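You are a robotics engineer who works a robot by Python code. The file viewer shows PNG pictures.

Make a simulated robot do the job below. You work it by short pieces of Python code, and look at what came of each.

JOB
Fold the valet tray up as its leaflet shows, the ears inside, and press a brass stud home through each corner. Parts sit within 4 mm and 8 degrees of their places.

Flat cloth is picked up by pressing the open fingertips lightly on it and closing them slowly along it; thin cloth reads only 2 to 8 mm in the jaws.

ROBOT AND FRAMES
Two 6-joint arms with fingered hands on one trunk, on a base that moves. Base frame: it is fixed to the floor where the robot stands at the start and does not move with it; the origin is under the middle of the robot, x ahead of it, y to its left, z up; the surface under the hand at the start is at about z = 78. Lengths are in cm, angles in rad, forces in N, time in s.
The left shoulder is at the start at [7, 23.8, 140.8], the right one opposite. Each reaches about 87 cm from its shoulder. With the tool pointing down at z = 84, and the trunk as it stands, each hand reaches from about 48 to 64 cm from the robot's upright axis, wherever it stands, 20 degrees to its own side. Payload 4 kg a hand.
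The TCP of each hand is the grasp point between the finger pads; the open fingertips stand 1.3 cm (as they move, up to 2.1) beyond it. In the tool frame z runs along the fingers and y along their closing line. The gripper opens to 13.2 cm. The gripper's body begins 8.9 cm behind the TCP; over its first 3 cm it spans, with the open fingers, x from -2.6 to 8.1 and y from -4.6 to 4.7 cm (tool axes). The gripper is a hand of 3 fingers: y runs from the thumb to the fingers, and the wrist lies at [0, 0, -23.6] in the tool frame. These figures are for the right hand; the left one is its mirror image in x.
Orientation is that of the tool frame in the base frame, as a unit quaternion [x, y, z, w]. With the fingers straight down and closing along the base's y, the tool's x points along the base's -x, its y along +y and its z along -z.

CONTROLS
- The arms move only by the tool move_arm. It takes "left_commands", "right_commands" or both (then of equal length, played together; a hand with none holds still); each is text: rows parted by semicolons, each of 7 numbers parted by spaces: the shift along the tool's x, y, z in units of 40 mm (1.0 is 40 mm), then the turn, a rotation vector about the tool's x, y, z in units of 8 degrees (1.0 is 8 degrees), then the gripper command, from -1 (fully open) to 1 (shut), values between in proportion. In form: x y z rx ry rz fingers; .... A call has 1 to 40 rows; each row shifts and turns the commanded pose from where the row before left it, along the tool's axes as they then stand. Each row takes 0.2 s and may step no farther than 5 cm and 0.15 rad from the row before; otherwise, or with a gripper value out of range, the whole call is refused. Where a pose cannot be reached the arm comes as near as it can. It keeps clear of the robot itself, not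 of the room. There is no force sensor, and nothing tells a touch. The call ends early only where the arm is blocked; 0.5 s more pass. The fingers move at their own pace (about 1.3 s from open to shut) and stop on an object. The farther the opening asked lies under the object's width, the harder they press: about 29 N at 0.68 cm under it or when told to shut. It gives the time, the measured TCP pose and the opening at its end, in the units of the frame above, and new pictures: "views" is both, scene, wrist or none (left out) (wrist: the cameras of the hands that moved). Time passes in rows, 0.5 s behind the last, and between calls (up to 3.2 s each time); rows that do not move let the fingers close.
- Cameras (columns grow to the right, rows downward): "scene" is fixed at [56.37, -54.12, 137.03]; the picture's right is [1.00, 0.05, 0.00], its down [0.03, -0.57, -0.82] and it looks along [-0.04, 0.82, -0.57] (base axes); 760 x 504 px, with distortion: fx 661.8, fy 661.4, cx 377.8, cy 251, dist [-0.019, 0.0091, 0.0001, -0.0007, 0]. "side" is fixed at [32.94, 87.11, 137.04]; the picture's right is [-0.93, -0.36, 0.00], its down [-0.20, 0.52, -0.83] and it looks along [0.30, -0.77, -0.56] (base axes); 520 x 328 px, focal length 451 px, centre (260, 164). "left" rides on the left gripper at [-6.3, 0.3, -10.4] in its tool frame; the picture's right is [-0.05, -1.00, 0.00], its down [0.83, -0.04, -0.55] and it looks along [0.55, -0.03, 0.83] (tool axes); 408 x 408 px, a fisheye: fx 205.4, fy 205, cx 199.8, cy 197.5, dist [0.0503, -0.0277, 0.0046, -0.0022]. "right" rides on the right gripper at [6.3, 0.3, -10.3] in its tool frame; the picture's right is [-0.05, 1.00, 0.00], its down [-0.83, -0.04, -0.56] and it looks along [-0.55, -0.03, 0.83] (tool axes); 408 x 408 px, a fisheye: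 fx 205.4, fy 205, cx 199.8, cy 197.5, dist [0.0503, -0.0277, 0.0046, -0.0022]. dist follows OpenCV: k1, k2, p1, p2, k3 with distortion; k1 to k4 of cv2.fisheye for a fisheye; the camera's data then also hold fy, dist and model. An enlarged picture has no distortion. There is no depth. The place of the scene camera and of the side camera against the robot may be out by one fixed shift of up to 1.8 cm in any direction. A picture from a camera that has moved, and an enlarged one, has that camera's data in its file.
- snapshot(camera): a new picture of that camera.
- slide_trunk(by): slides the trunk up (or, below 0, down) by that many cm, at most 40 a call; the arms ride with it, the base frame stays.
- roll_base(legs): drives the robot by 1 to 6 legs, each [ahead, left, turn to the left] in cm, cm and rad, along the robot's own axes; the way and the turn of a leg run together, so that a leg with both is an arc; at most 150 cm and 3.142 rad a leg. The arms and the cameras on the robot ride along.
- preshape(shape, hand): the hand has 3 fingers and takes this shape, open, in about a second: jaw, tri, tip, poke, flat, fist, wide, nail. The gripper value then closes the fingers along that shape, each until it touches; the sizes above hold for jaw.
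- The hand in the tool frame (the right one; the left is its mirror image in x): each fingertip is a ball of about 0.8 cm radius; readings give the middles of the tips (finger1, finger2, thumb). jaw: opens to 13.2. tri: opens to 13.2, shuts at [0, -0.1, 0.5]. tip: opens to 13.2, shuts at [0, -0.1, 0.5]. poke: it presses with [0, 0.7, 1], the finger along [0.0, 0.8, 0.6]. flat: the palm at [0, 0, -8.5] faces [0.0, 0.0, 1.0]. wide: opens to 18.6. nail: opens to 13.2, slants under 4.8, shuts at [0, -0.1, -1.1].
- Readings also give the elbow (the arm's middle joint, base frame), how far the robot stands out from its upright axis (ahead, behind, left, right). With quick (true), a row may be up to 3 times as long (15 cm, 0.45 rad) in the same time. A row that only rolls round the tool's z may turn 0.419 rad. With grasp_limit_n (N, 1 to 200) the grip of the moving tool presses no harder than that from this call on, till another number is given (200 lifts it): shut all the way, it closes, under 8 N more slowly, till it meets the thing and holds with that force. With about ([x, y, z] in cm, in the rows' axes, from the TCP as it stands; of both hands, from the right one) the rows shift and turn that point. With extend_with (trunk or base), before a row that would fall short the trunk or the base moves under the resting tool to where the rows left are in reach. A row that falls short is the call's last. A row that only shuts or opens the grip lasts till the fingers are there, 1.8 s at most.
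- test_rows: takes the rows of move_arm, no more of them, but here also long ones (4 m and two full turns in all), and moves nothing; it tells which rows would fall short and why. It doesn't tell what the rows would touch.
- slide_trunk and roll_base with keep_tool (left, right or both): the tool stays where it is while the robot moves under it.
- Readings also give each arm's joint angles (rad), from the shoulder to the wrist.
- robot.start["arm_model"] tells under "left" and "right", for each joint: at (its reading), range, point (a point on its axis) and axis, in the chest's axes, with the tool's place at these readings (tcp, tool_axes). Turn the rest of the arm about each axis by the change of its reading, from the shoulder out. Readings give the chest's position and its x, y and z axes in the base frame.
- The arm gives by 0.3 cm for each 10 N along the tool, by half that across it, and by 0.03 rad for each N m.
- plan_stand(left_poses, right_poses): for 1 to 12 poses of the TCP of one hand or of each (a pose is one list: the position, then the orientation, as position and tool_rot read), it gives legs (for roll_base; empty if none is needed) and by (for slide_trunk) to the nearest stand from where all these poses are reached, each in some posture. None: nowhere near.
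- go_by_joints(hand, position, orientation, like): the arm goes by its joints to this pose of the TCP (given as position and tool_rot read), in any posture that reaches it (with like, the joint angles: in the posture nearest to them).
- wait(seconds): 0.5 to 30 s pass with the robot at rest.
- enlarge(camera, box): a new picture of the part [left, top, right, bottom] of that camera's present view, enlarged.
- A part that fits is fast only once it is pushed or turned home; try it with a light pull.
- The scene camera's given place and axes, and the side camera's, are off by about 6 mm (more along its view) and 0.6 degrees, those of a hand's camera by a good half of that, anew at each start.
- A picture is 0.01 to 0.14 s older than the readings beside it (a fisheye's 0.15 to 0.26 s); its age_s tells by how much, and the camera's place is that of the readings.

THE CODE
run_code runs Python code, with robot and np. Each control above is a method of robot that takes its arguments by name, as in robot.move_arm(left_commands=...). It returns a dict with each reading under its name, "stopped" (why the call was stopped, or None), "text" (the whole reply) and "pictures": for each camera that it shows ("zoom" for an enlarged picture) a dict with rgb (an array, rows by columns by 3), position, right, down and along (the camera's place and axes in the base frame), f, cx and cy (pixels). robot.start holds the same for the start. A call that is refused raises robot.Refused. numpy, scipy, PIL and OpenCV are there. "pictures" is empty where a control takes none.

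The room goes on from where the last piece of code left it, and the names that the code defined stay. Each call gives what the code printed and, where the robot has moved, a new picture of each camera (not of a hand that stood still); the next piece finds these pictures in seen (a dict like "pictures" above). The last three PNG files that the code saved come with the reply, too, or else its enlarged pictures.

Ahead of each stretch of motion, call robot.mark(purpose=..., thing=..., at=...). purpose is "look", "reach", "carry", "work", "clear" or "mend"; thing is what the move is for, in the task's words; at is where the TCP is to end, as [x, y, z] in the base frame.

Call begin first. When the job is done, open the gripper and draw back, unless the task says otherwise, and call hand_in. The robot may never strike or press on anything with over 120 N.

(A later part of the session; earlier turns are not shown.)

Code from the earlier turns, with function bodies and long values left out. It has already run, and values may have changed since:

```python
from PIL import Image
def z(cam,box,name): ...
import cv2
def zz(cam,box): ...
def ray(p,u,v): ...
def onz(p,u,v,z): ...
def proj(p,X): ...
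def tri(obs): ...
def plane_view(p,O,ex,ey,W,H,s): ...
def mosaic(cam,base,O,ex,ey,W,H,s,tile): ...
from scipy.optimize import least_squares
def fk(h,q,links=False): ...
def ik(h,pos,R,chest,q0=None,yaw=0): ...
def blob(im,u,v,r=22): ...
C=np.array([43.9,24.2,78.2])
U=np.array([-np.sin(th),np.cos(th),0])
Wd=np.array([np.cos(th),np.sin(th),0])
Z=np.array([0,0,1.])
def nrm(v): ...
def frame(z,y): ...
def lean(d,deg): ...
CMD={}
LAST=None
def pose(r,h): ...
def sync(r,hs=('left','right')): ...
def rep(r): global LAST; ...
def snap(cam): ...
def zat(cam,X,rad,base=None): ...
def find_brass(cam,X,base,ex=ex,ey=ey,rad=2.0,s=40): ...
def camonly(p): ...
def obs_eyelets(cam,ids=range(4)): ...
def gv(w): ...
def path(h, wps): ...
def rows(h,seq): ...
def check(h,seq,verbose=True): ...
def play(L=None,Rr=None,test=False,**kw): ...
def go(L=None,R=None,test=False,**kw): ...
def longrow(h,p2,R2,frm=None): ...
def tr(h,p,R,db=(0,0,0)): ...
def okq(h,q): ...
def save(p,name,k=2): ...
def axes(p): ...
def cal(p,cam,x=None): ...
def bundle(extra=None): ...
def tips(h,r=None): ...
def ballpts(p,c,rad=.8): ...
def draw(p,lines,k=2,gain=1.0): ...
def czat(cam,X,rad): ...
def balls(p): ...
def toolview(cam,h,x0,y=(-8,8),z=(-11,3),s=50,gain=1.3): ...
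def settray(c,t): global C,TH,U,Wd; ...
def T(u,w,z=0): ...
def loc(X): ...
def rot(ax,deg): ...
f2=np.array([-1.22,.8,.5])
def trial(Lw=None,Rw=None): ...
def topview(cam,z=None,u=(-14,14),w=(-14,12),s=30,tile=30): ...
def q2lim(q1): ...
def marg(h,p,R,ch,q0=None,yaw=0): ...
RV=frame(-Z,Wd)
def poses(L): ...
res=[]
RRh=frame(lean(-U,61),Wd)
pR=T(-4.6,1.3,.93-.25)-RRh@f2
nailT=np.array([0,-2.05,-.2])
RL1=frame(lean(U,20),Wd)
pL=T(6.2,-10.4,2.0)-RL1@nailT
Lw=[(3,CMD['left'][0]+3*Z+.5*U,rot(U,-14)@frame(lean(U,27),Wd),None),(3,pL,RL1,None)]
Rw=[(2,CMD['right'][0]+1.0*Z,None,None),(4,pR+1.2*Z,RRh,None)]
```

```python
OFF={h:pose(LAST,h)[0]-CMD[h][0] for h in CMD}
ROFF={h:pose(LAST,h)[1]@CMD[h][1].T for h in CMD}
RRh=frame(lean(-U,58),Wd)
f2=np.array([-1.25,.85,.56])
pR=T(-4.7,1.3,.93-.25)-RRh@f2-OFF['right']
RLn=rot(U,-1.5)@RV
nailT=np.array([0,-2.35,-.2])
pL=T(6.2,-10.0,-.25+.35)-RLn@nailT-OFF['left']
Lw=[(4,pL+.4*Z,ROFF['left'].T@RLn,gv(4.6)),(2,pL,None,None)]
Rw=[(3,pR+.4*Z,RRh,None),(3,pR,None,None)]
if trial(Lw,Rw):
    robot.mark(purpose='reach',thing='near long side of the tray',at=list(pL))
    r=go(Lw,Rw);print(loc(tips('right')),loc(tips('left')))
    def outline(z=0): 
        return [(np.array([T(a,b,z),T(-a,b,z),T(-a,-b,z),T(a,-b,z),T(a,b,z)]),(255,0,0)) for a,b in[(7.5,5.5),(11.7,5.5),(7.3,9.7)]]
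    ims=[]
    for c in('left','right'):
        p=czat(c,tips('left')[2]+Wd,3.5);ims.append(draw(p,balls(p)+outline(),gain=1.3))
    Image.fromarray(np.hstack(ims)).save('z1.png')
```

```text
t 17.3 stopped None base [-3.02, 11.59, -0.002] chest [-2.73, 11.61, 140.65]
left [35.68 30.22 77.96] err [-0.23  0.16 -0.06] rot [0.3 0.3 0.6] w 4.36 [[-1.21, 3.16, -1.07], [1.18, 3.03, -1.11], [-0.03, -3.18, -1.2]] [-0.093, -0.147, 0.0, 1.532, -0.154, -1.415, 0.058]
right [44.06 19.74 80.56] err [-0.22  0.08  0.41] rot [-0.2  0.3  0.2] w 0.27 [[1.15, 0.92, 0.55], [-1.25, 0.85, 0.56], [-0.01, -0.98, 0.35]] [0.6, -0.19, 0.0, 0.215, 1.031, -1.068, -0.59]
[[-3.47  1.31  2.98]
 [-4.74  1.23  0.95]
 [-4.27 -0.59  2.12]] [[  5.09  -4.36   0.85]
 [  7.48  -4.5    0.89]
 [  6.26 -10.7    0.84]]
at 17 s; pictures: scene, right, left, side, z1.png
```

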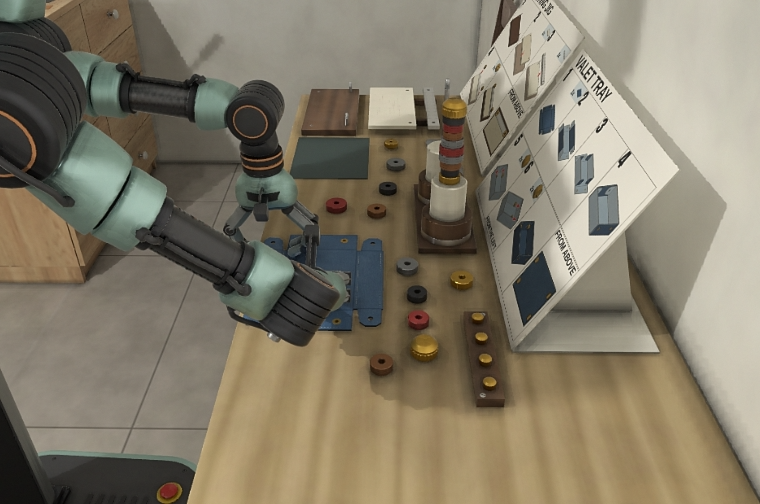

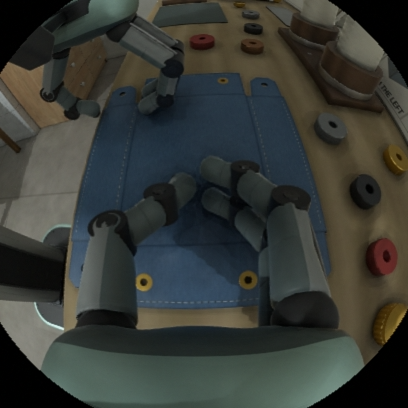

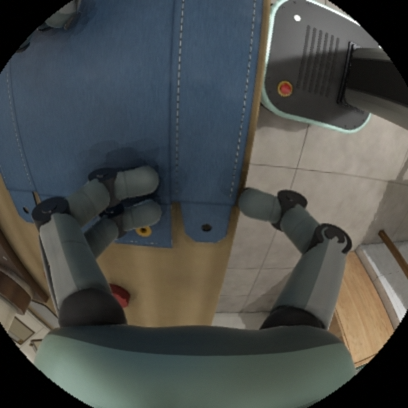

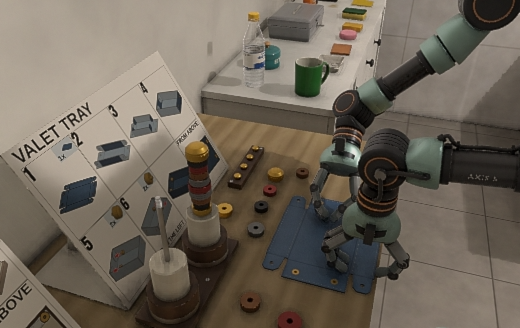

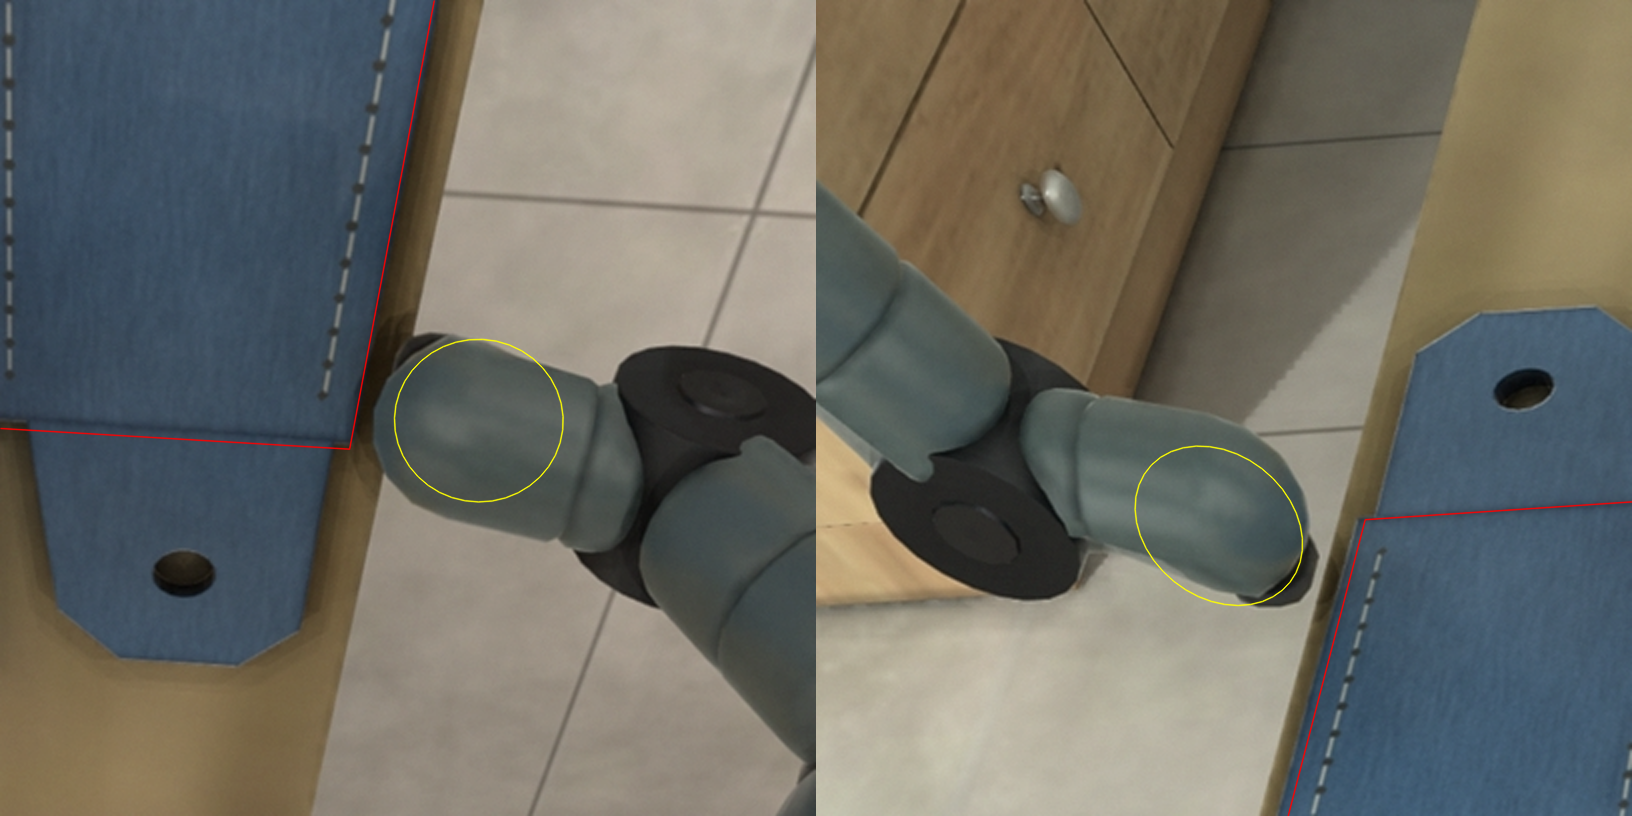

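```python
p=czat('side',tips('right')[1],3);a=draw(p,balls(p),gain=1.5)
p=czat('left',tips('right')[1],3);b=draw(p,balls(p),gain=1.3)
Image.fromarray(a).save('z1.png');Image.fromarray(b).save('z2.png')
p=czat('right',tips('left')[0],3);b=draw(p,balls(p),gain=1.5);Image.fromarray(b).save('z3.png')
print(robot.test_rows(right_commands=longrow('right',CMD['right'][0]-.4*Z,CMD['right'][1]))['text'])
print(robot.test_rows(right_commands='0 0 0 0 0 0 0.95',left_commands='0 0 0 0 0 0 0.3')['text'])
print(tips('right').round(2),tips('left').round(2))
```

```text
right hand would fall short: row 1 (row 1: the arm is stretched; short by 0.5 cm and 0.0 rad; no clear posture reaches the last pose from here; it does with the base 7.1 cm ahead and 7.1 to the left; with extend_with the robot looks for a place from which the rows are in reach)
right fingertips at the last pose, as now bent (base frame): [[44.9, 20.9, 80.7], [45.0, 19.6, 78.7], [43.1, 20.1, 79.7]]
every row is in reach
left fingertips at the last pose, as now bent (base frame): [[38.7, 29.0, 79.3], [38.6, 31.4, 79.4], [32.4, 29.9, 79.3]]
right fingertips at the last pose, as now bent (base frame): [[44.9, 20.9, 81.1], [45.0, 19.6, 79.1], [43.1, 20.1, 80.1]]
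[[44.93 20.86 81.23]
 [44.91 19.59 79.2 ]
 [43.07 19.98 80.37]] [[38.87 29.16 79.1 ]
 [38.62 31.54 79.14]
 [32.48 30.03 79.09]]
at 17 s; pictures: scene, side, z1.png, z2.png, z3.png
```

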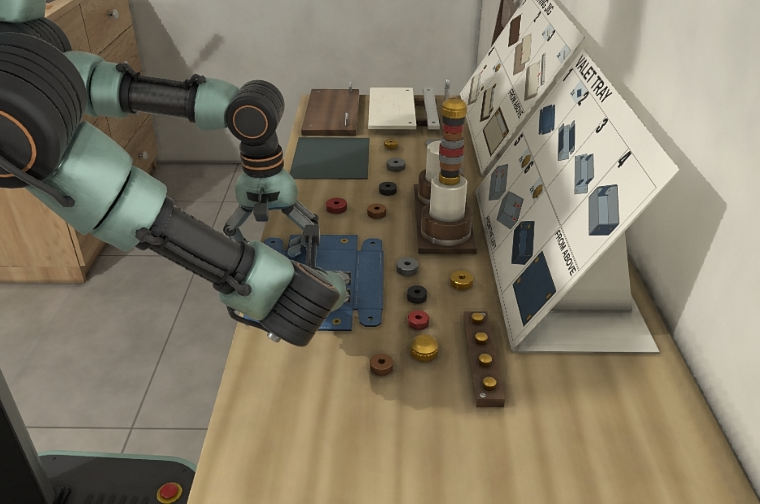

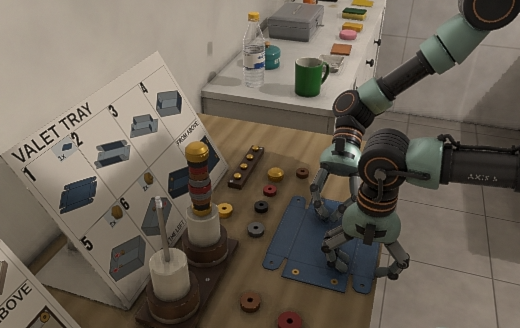

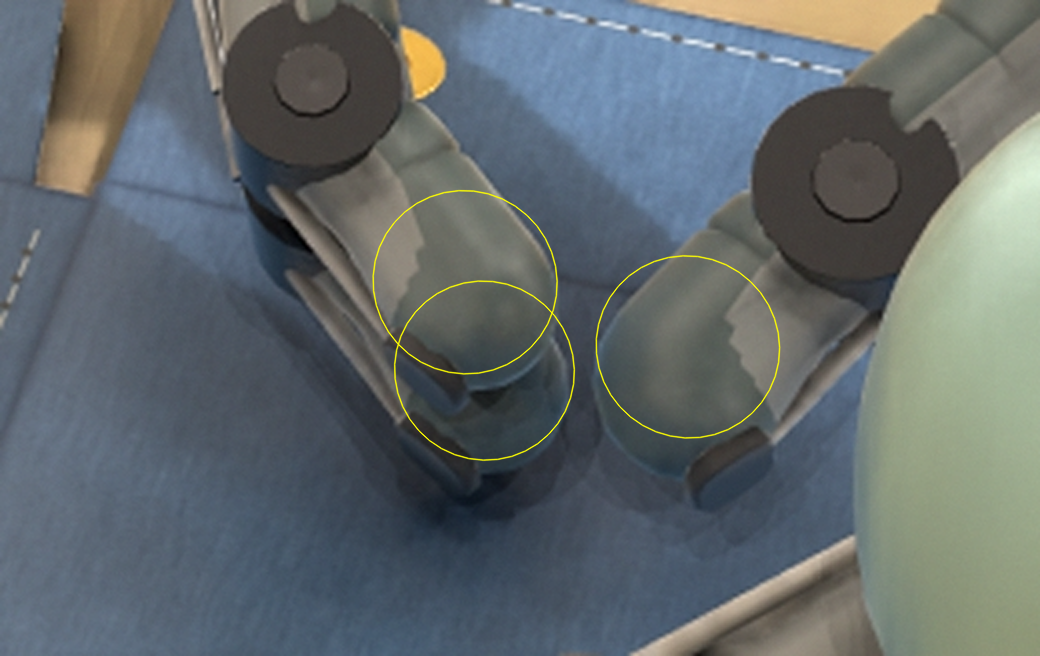

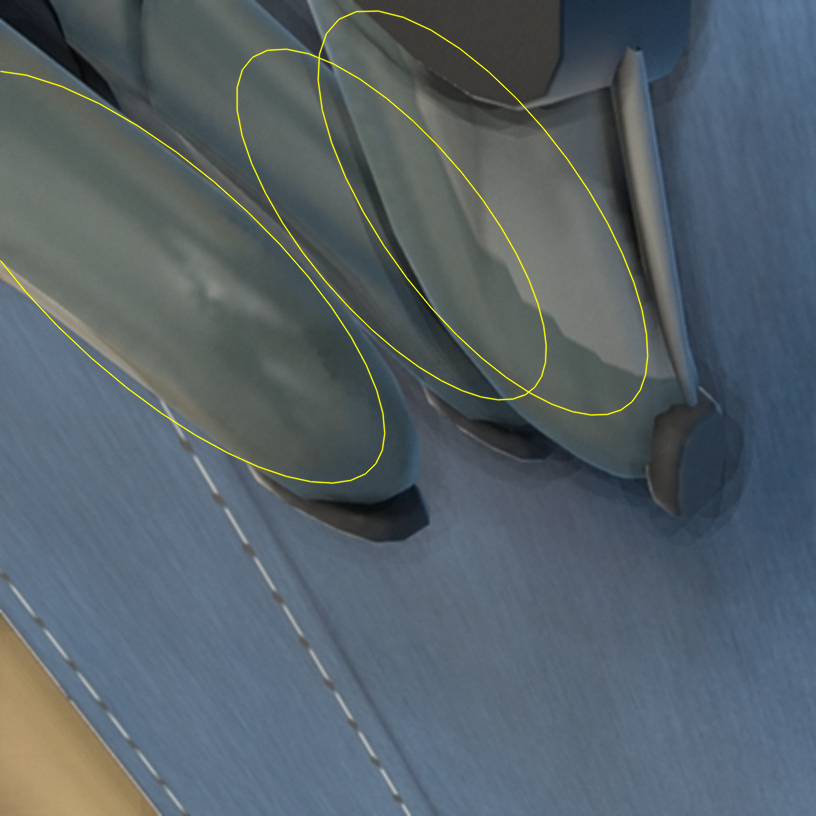

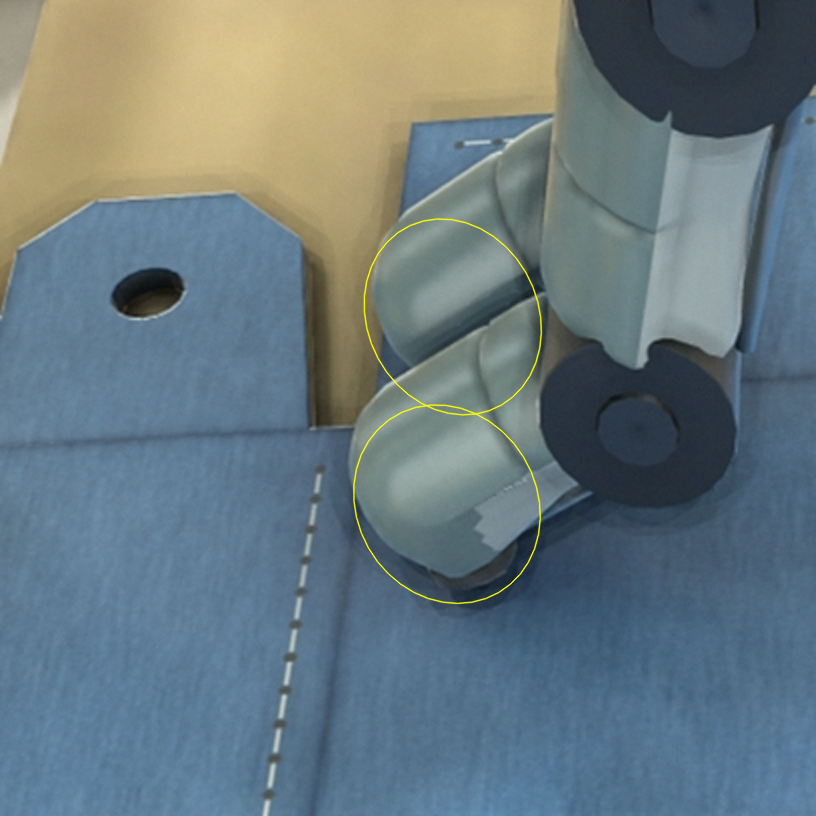

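```python
Rn=rot(Wd,-2.5)@CMD['right'][1];print(np.degrees(np.arccos(-Rn[2,2])))
pn=CMD['right'][0]+CMD['right'][1]@f2-Rn@f2-.2*Z
p0=CMD['left'][0]
Lw=[(1,p0+.2*Wd,None,None),(2,p0+.2*Wd-.25*Z,None,None),(4,p0+.5*Wd-.25*Z,None,gv(3.4)),(1,None,None,None)]
Rw=[(3,pn,Rn,None)]
if trial(Lw,Rw+[(5,None,None,None)]):
    robot.mark(purpose='work',thing='near long side of the tray',at=list(Lw[2][1]))
    r=go(Lw,Rw,grasp_limit_n=12);print(loc(tips('right')),loc(tips('left')))
    ims=[]
    for c in('left','right'):
        p=czat(c,tips('left')[2]+Wd,3.5);ims.append(draw(p,balls(p)+outline(),gain=1.3))
    Image.fromarray(np.hstack(ims)).save('z1.png')
```

```text
55.5
t 20.4 stopped None base [-3.02, 11.59, -0.002] chest [-2.93, 11.76, 140.74]
left [36.   30.08 77.95] err [-0.41 -0.01  0.18] rot [0.3 0.3 0.6] w 3.19 [[-1.21, 2.44, -1.08], [1.22, 2.43, -1.08], [-0.02, -2.55, -1.12]] [-0.075, -0.145, 0.0, 1.51, -0.152, -1.41, 0.061]
right [44.18 19.87 80.37] err [-0.1   0.15  0.43] rot [0.2 0.2 0.4] w 0.26 [[1.15, 0.92, 0.55], [-1.25, 0.85, 0.56], [-0.01, -0.98, 0.35]] [0.536, -0.204, 0.0, 0.361, 0.937, -1.086, -0.489]
[[-3.32  1.43  2.76]
 [-4.66  1.36  0.77]
 [-4.15 -0.47  1.92]] [[ 4.94 -4.77  0.83]
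 [ 7.37 -4.78  0.84]
 [ 6.12 -9.76  0.76]]
at 20 s; pictures: scene, left, side, z1.png
```

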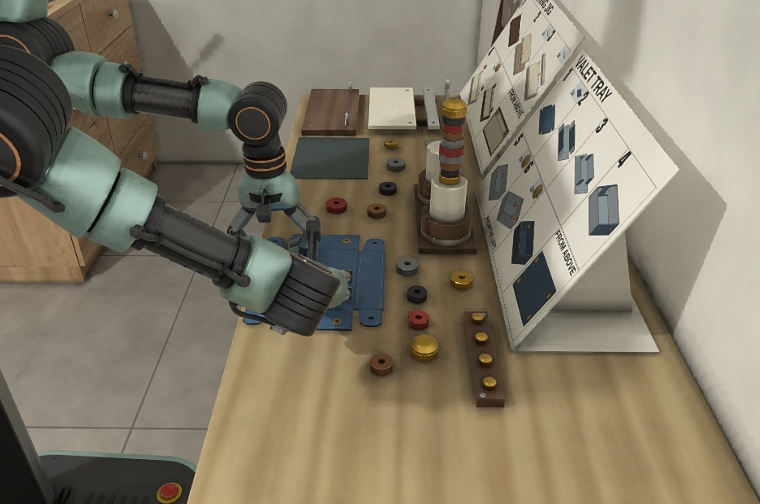

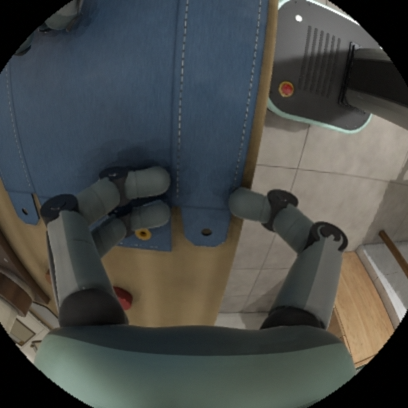

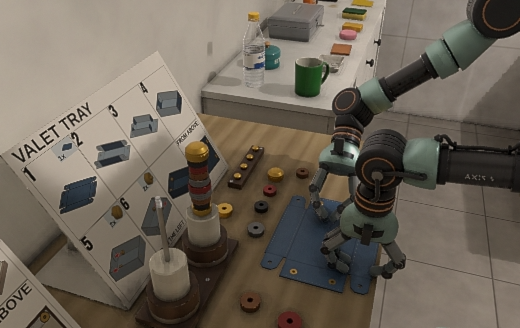

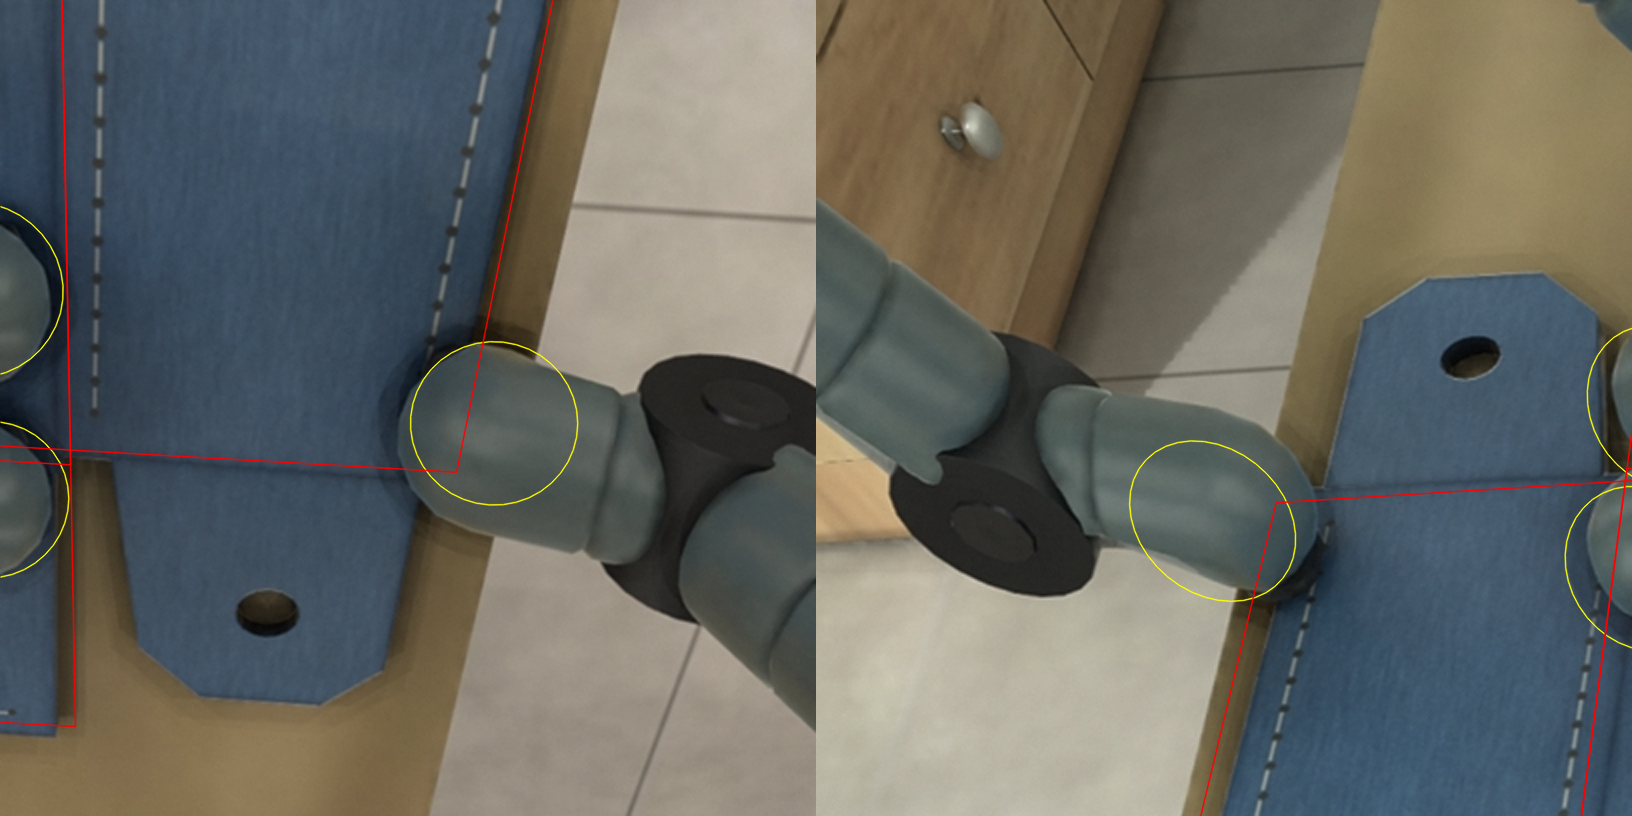

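```python
settray(T(0,.2),TH)
def nailpt(h,i=2,r=None):
    r=r or LAST;p,R=pose(r,h);t=np.array(r[h+'_fingertips'][i]);return p+R@(t+np.array([0,.57 if i==2 else -.57,.8]))
print(loc(nailpt('left')))
p0,R0=CMD['left']
R1=rot(U,-3.5)@R0
n_now=p0+R0@np.array([0,-2.55+.57,-.32])      # commanded nail tip, about 0.15 under the leather's top
n_new=n_now-.85*Wd-.22*Z
pA=n_new-R1@np.array([0,-3.18+.57,-.4])
Lw=[(1,p0+.3*Z,None,None),(3,pA+.5*Z,R1,gv(4.6)),(2,pA,None,None)]
if trial(Lw):
    robot.mark(purpose='mend',thing='near long side of the tray',at=list(pA))
    r=go(Lw);print(loc(tips('left')),loc(nailpt('left')))
    ims=[]
    for c in('left','right'):
        p=czat(c,tips('left')[2]+.5*Wd-.5*Z,2);ims.append(draw(p,balls(p)+outline()+[(nailpt('left')[None],(0,255,0))],gain=1.3))
    Image.fromarray(np.hstack(ims)).save('z1.png')
```

```text
[ 6.12 -9.37 -0.03]
t 22.0 stopped None base [-3.02, 11.59, -0.002] chest [-2.95, 11.75, 140.74]
left [35.92 29.99 77.91] err [-0.29 -0.08  0.26] rot [0.2 0.3 0.7] w 4.43 [[-1.19, 3.04, -1.08], [1.11, 3.08, -1.08], [0.04, -3.3, -1.26]] [-0.126, -0.155, 0.0, 1.552, -0.164, -1.342, 0.056]
right [44.15 19.88 80.37] err [-0.13  0.16  0.43] rot [0.2 0.2 0.2] w 0.3 [[1.15, 0.92, 0.55], [-1.22, 0.93, 0.5], [-0.01, -0.98, 0.35]] [0.536, -0.204, 0.0, 0.36, 0.937, -1.086, -0.489]
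[[  4.88  -4.53   0.99]
 [  7.18  -4.5    1.  ]
 [  6.08 -10.86   0.64]] [  6.09 -10.23  -0.11]
at 22 s; pictures: scene, left, side, z1.png
```

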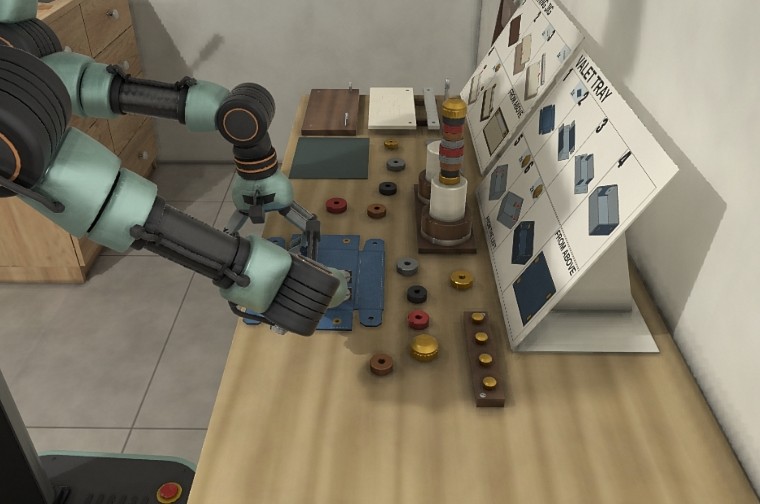

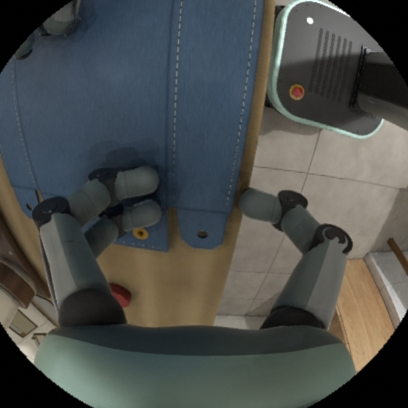

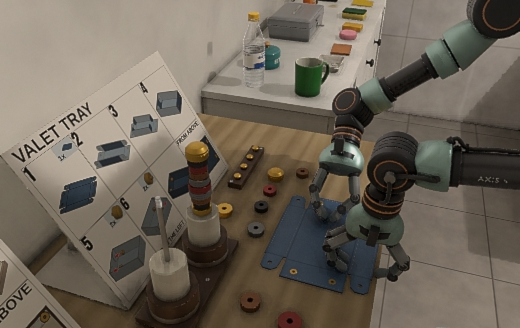

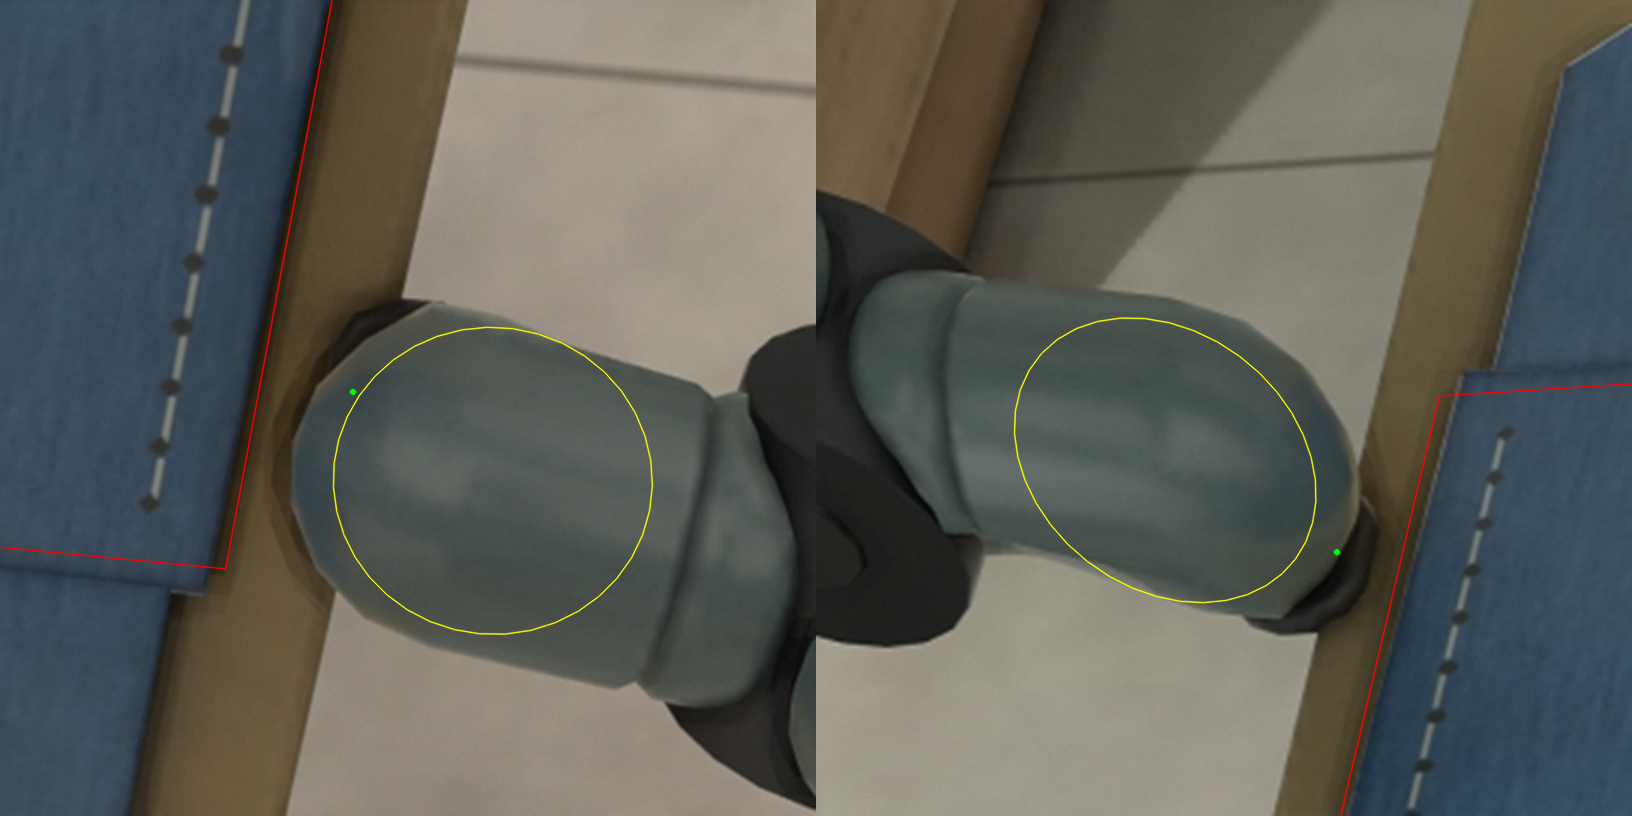

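```python
p0=CMD['left'][0]
Lw=[(3,p0+.35*Wd,None,gv(3.3)),(1,None,None,None)]
robot.mark(purpose='work',thing='near long side of the tray',at=list(Lw[0][1]))
r=go(Lw,grasp_limit_n=8);print(loc(tips('left')),loc(nailpt('left')))
def look2(X,rad,cams=('left','right'),extra=[],name='z1',gain=1.3):
    ims=[]
    for c in cams:
        p=czat(c,X,rad);im=draw(p,extra,gain=gain)
        if im.shape[0]!=816: im=cv2.resize(im,(int(im.shape[1]*816/im.shape[0]),816),interpolation=cv2.INTER_CUBIC)
        ims.append(im)
    Image.fromarray(np.hstack(ims)).save(name+'.png')
look2(tips('left')[2]+.5*Wd-.5*Z,2.5,extra=outline())
```

```text
t 23.8 stopped None base [-3.01, 11.59, -0.002] chest [-2.67, 11.64, 140.79]
left [36.18 30.1  77.81] err [-0.38  0.01  0.16] rot [0.3 0.2 0.7] w 3.26 [[-1.19, 2.4, -1.1], [1.12, 2.37, -1.15], [0.03, -2.52, -1.22]] [-0.117, -0.152, 0.0, 1.545, -0.161, -1.342, 0.056]
right [44.31 19.94 80.38] err [0.03 0.22 0.44] rot [ 0.2 -0.1  0. ] w 0.33 [[1.15, 0.92, 0.55], [-1.14, 1.22, 0.65], [-0.01, -0.98, 0.35]] [0.538, -0.204, 0.0, 0.361, 0.939, -1.084, -0.492]
[[ 4.97 -4.9   0.86]
 [ 7.28 -4.95  0.92]
 [ 6.17 -9.82  0.56]] [ 6.18 -9.18 -0.19]
at 24 s; pictures: scene, left, side, z1.png
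```

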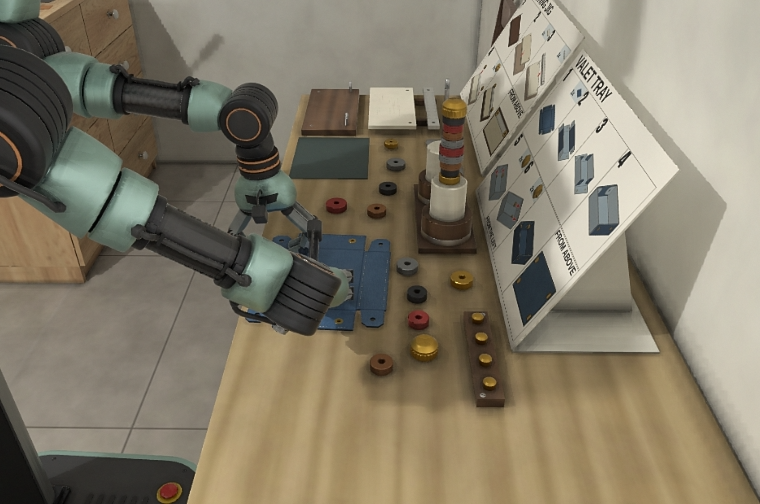

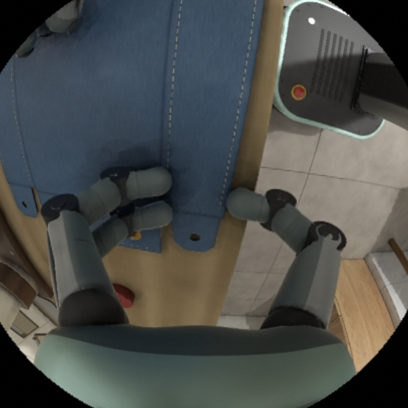

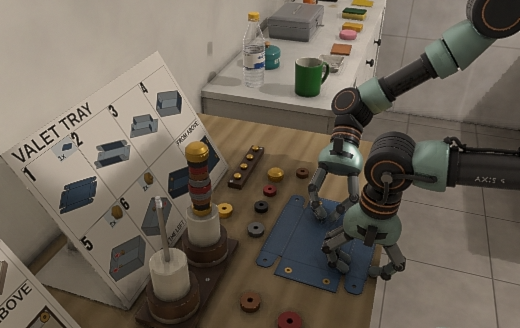

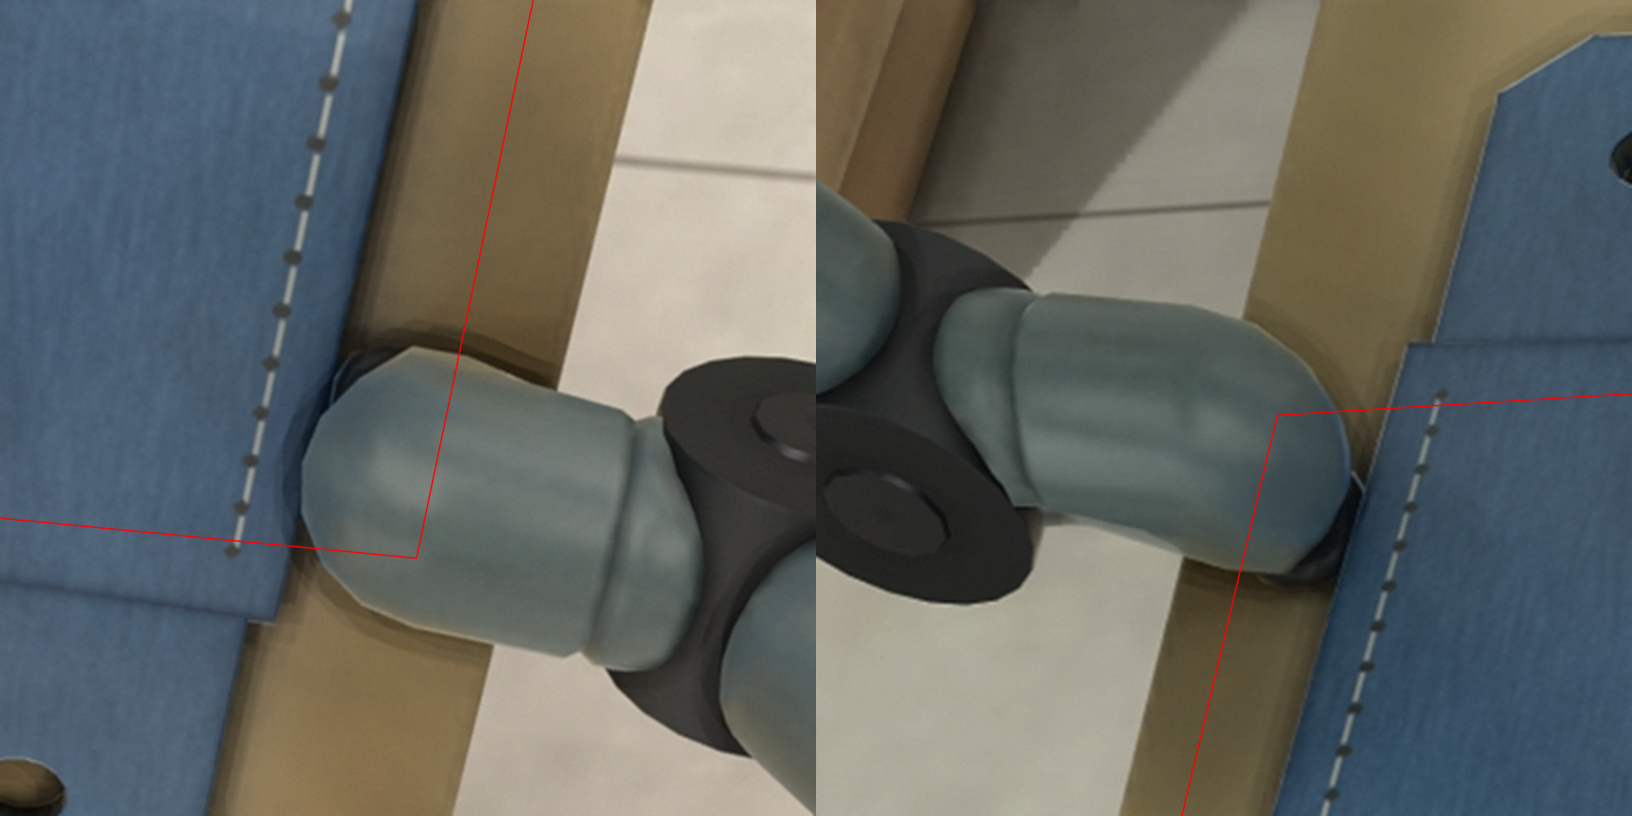

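```python
def fit_tray_flat(pairs,z=0):
    A=[];B=[]
    for cam,ids in pairs:
        b=snap(cam)
        for i in ids:
            a=np.array([[10,3.4],[-10,3.4],[10,-3.4],[-10,-3.4]])[i]
            try: X=find_brass(cam,T(*a),b)
            except Exception: X=None
            if X is None: continue
            d=axes(b).T@(X-b['position']);q=cal(b,cam);d=axes(q)@d;X=q['position']+d*(C[2]-q['position'][2])/d[2]
            print(cam,i,loc(X));A.append(a);B.append(X[:2])
    A=np.array(A);B=np.array(B)
    def f(x): return (x[:2]+np.outer(A[:,0],[-np.sin(x[2]),np.cos(x[2])])+np.outer(A[:,1],[np.cos(x[2]),np.sin(x[2])])-B).ravel()
    s=least_squares(f,[C[0],C[1],TH]);print(s.x.round(3),np.abs(s.fun).max().round(2));settray([s.x[0],s.x[1],C[2]],s.x[2])
fit_tray_flat([('side',[0,2,1]),('right',[1,3,0]),('scene',[0,1])])
print(loc(tips('left')),loc(tips('right')))
Image.fromarray(np.hstack([topview('side'),topview('left')])).save('z1.png')
```

```text
side 0 [10.1   4.38  0.  ]
side 2 [10.47 -2.39  0.  ]
right 1 [-9.9   3.42  0.  ]
right 3 [-9.54 -3.38  0.  ]
right 0 [10.13  4.49  0.  ]
scene 0 [10.11  4.36  0.  ]
scene 1 [-9.84  3.34  0.  ]
[ 4.4150e+01  2.4597e+01 -5.0000e-03] 0.08
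[[  4.39  -5.64   0.86]
 [  6.7   -5.8    0.92]
 [  5.35 -10.61   0.56]] [[-3.51  1.04  2.77]
 [-4.7   1.41  0.82]
 [-4.42 -0.81  1.92]]
at 24 s; pictures: z1.png
```

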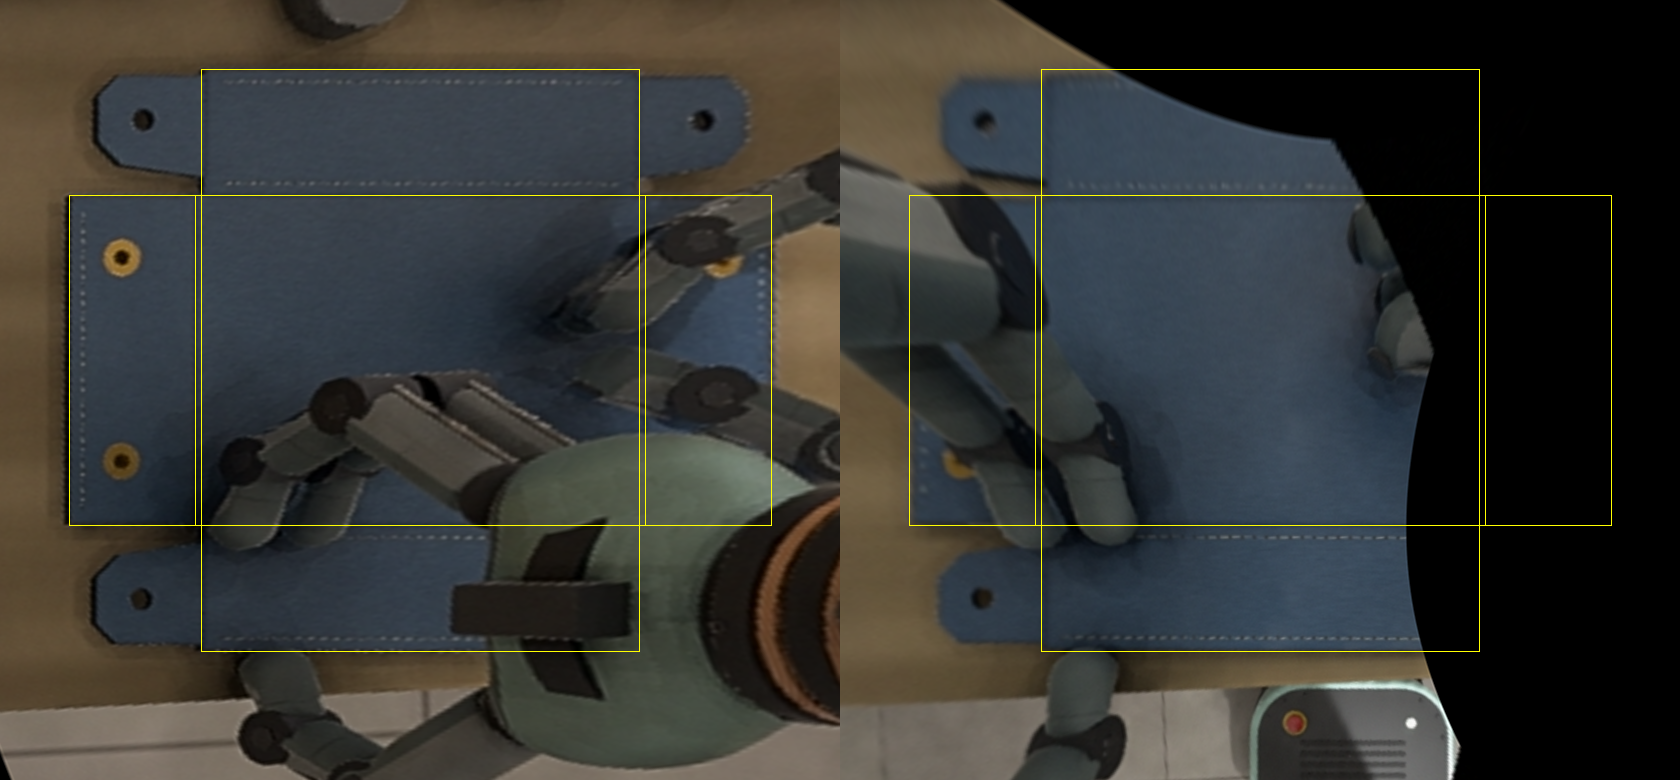

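```python
p0,R0=CMD['left']
R1=rot(Z,-2.9)@rot(U,2.0)@R0
tb=p0+R0@np.array([0,-2.52,-1.22])
pA=tb-.2*Wd-R1@np.array([0,-3.35,-1.22])
pB=pA-.35*Z
piv=pB+R1@np.array([0,3.3,-.3])
def pivot(p,R,piv,ax,deg): Q=rot(ax,deg);return piv+Q@(p-piv),Q@R
pD,RD=pivot(pB,R1,piv,U,17)
pM,RM=pivot(pB,R1,piv,U,8)
Lw=[(1,p0+.3*Z,None,None),(2,pA+.3*Z,R1,gv(4.75)),(2,pB,None,None),(2,None,None,gv(4.2)),(1,None,None,None),(3,pM,RM,None),(3,pD,RD,gv(3.88))]
if trial(Lw):
    robot.mark(purpose='work',thing='near long side of the tray',at=list(pD))
    r=go(Lw,grasp_limit_n=10);print(loc(tips('left')))
    look2(tips('left')[2]+2*Wd-.5*Z,4,extra=outline())
```

```text
t 27.3 stopped None base [-3.01, 11.59, -0.002] chest [-2.85, 11.69, 140.81]
left [36.92 29.93 78.47] err [-0.24 -0.02  0.23] rot [-0.  -0.1  0.6] w 3.72 [[-1.16, 2.61, -1.16], [1.23, 2.6, -1.26], [0.04, -2.94, -1.15]] [0.152, -0.119, 0.0, 1.248, -0.108, -1.641, 0.035]
right [44.19 20.   80.33] err [-0.09  0.28  0.39] rot [0.2 0.2 0.2] w 0.24 [[1.15, 0.92, 0.55], [-1.19, 0.78, 0.51], [-0.01, -0.98, 0.35]] [0.539, -0.202, 0.0, 0.354, 0.939, -1.082, -0.492]
[[ 4.14 -4.44  0.73]
 [ 6.53 -4.43  0.82]
 [ 5.33 -9.84  2.03]]
at 27 s; pictures: scene, left, side, z1.png
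```

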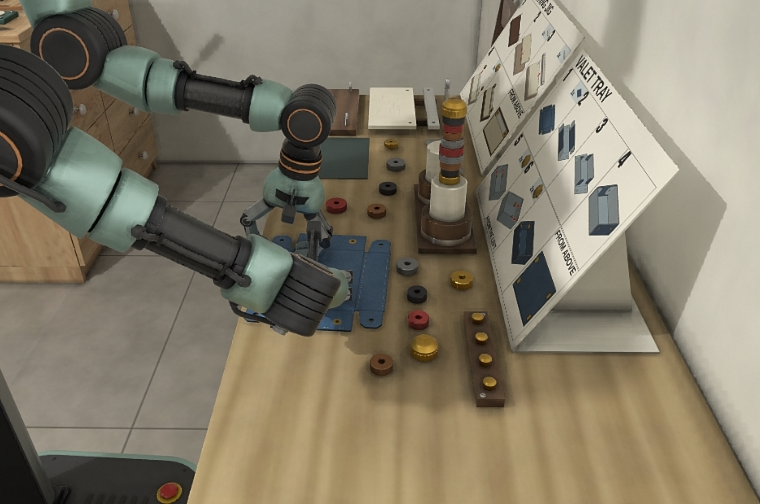

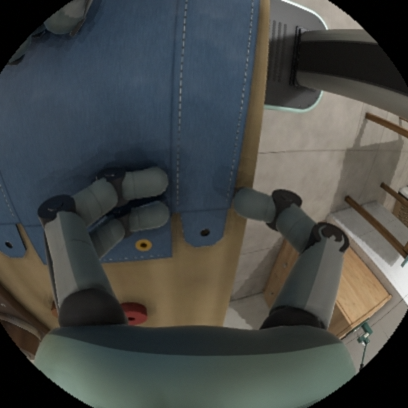

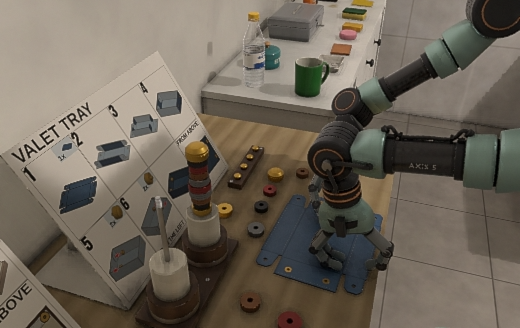

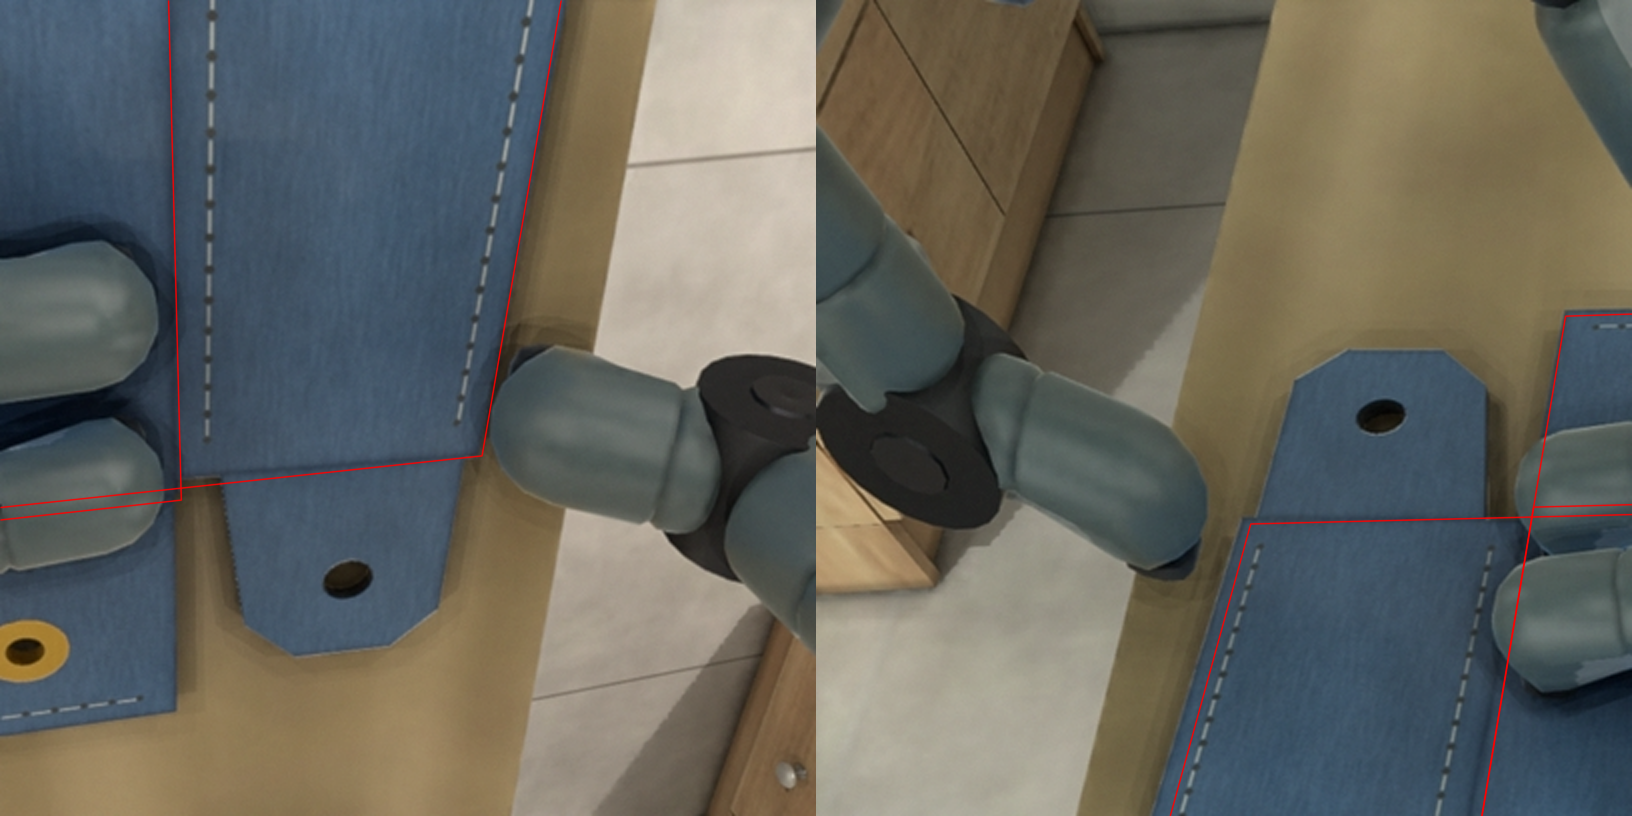

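```python
pB2=pB+.1*Wd
R2=rot(U,-.7)@R1
Lw=[(2,pM+.45*Z,RM,gv(4.75)),(2,pB2+.4*Z,R2,None),(2,pB2,None,None),(3,None,None,gv(3.9)),(1,None,None,None)]
if trial(Lw):
    robot.mark(purpose='mend',thing='near long side of the tray',at=list(pB2))
    r=go(Lw,grasp_limit_n=14);print(loc(tips('left')))
    look2(tips('left')[2]+2*Wd-.5*Z,4,extra=outline())
    look2(tips('left')[2]+.6*Wd-.5*Z,1.5,cams=('left','right'),name='z2')
```

```text
t 29.9 stopped None base [-3.02, 11.59, -0.002] chest [-3.04, 11.6, 140.67]
left [36.79 30.01 77.8 ] err [-0.47  0.06  0.54] rot [0.  0.  0.4] w 3.95 [[-1.24, 2.68, -1.12], [1.23, 2.6, -1.26], [0.05, -2.79, -1.26]] [-0.079, -0.145, 0.0, 1.501, -0.148, -1.36, 0.007]
right [44.07 19.82 80.29] err [-0.21  0.1   0.35] rot [0.2 0.2 0.2] w 0.31 [[1.15, 0.92, 0.55], [-1.24, 0.98, 0.5], [-0.01, -0.98, 0.35]] [0.541, -0.202, 0.0, 0.349, 0.941, -1.082, -0.494]
[[  4.13  -4.79   0.84]
 [  6.6   -4.87   0.98]
 [  5.43 -10.25   0.62]]
at 30 s; pictures: scene, left, side, z1.png, z2.png
```

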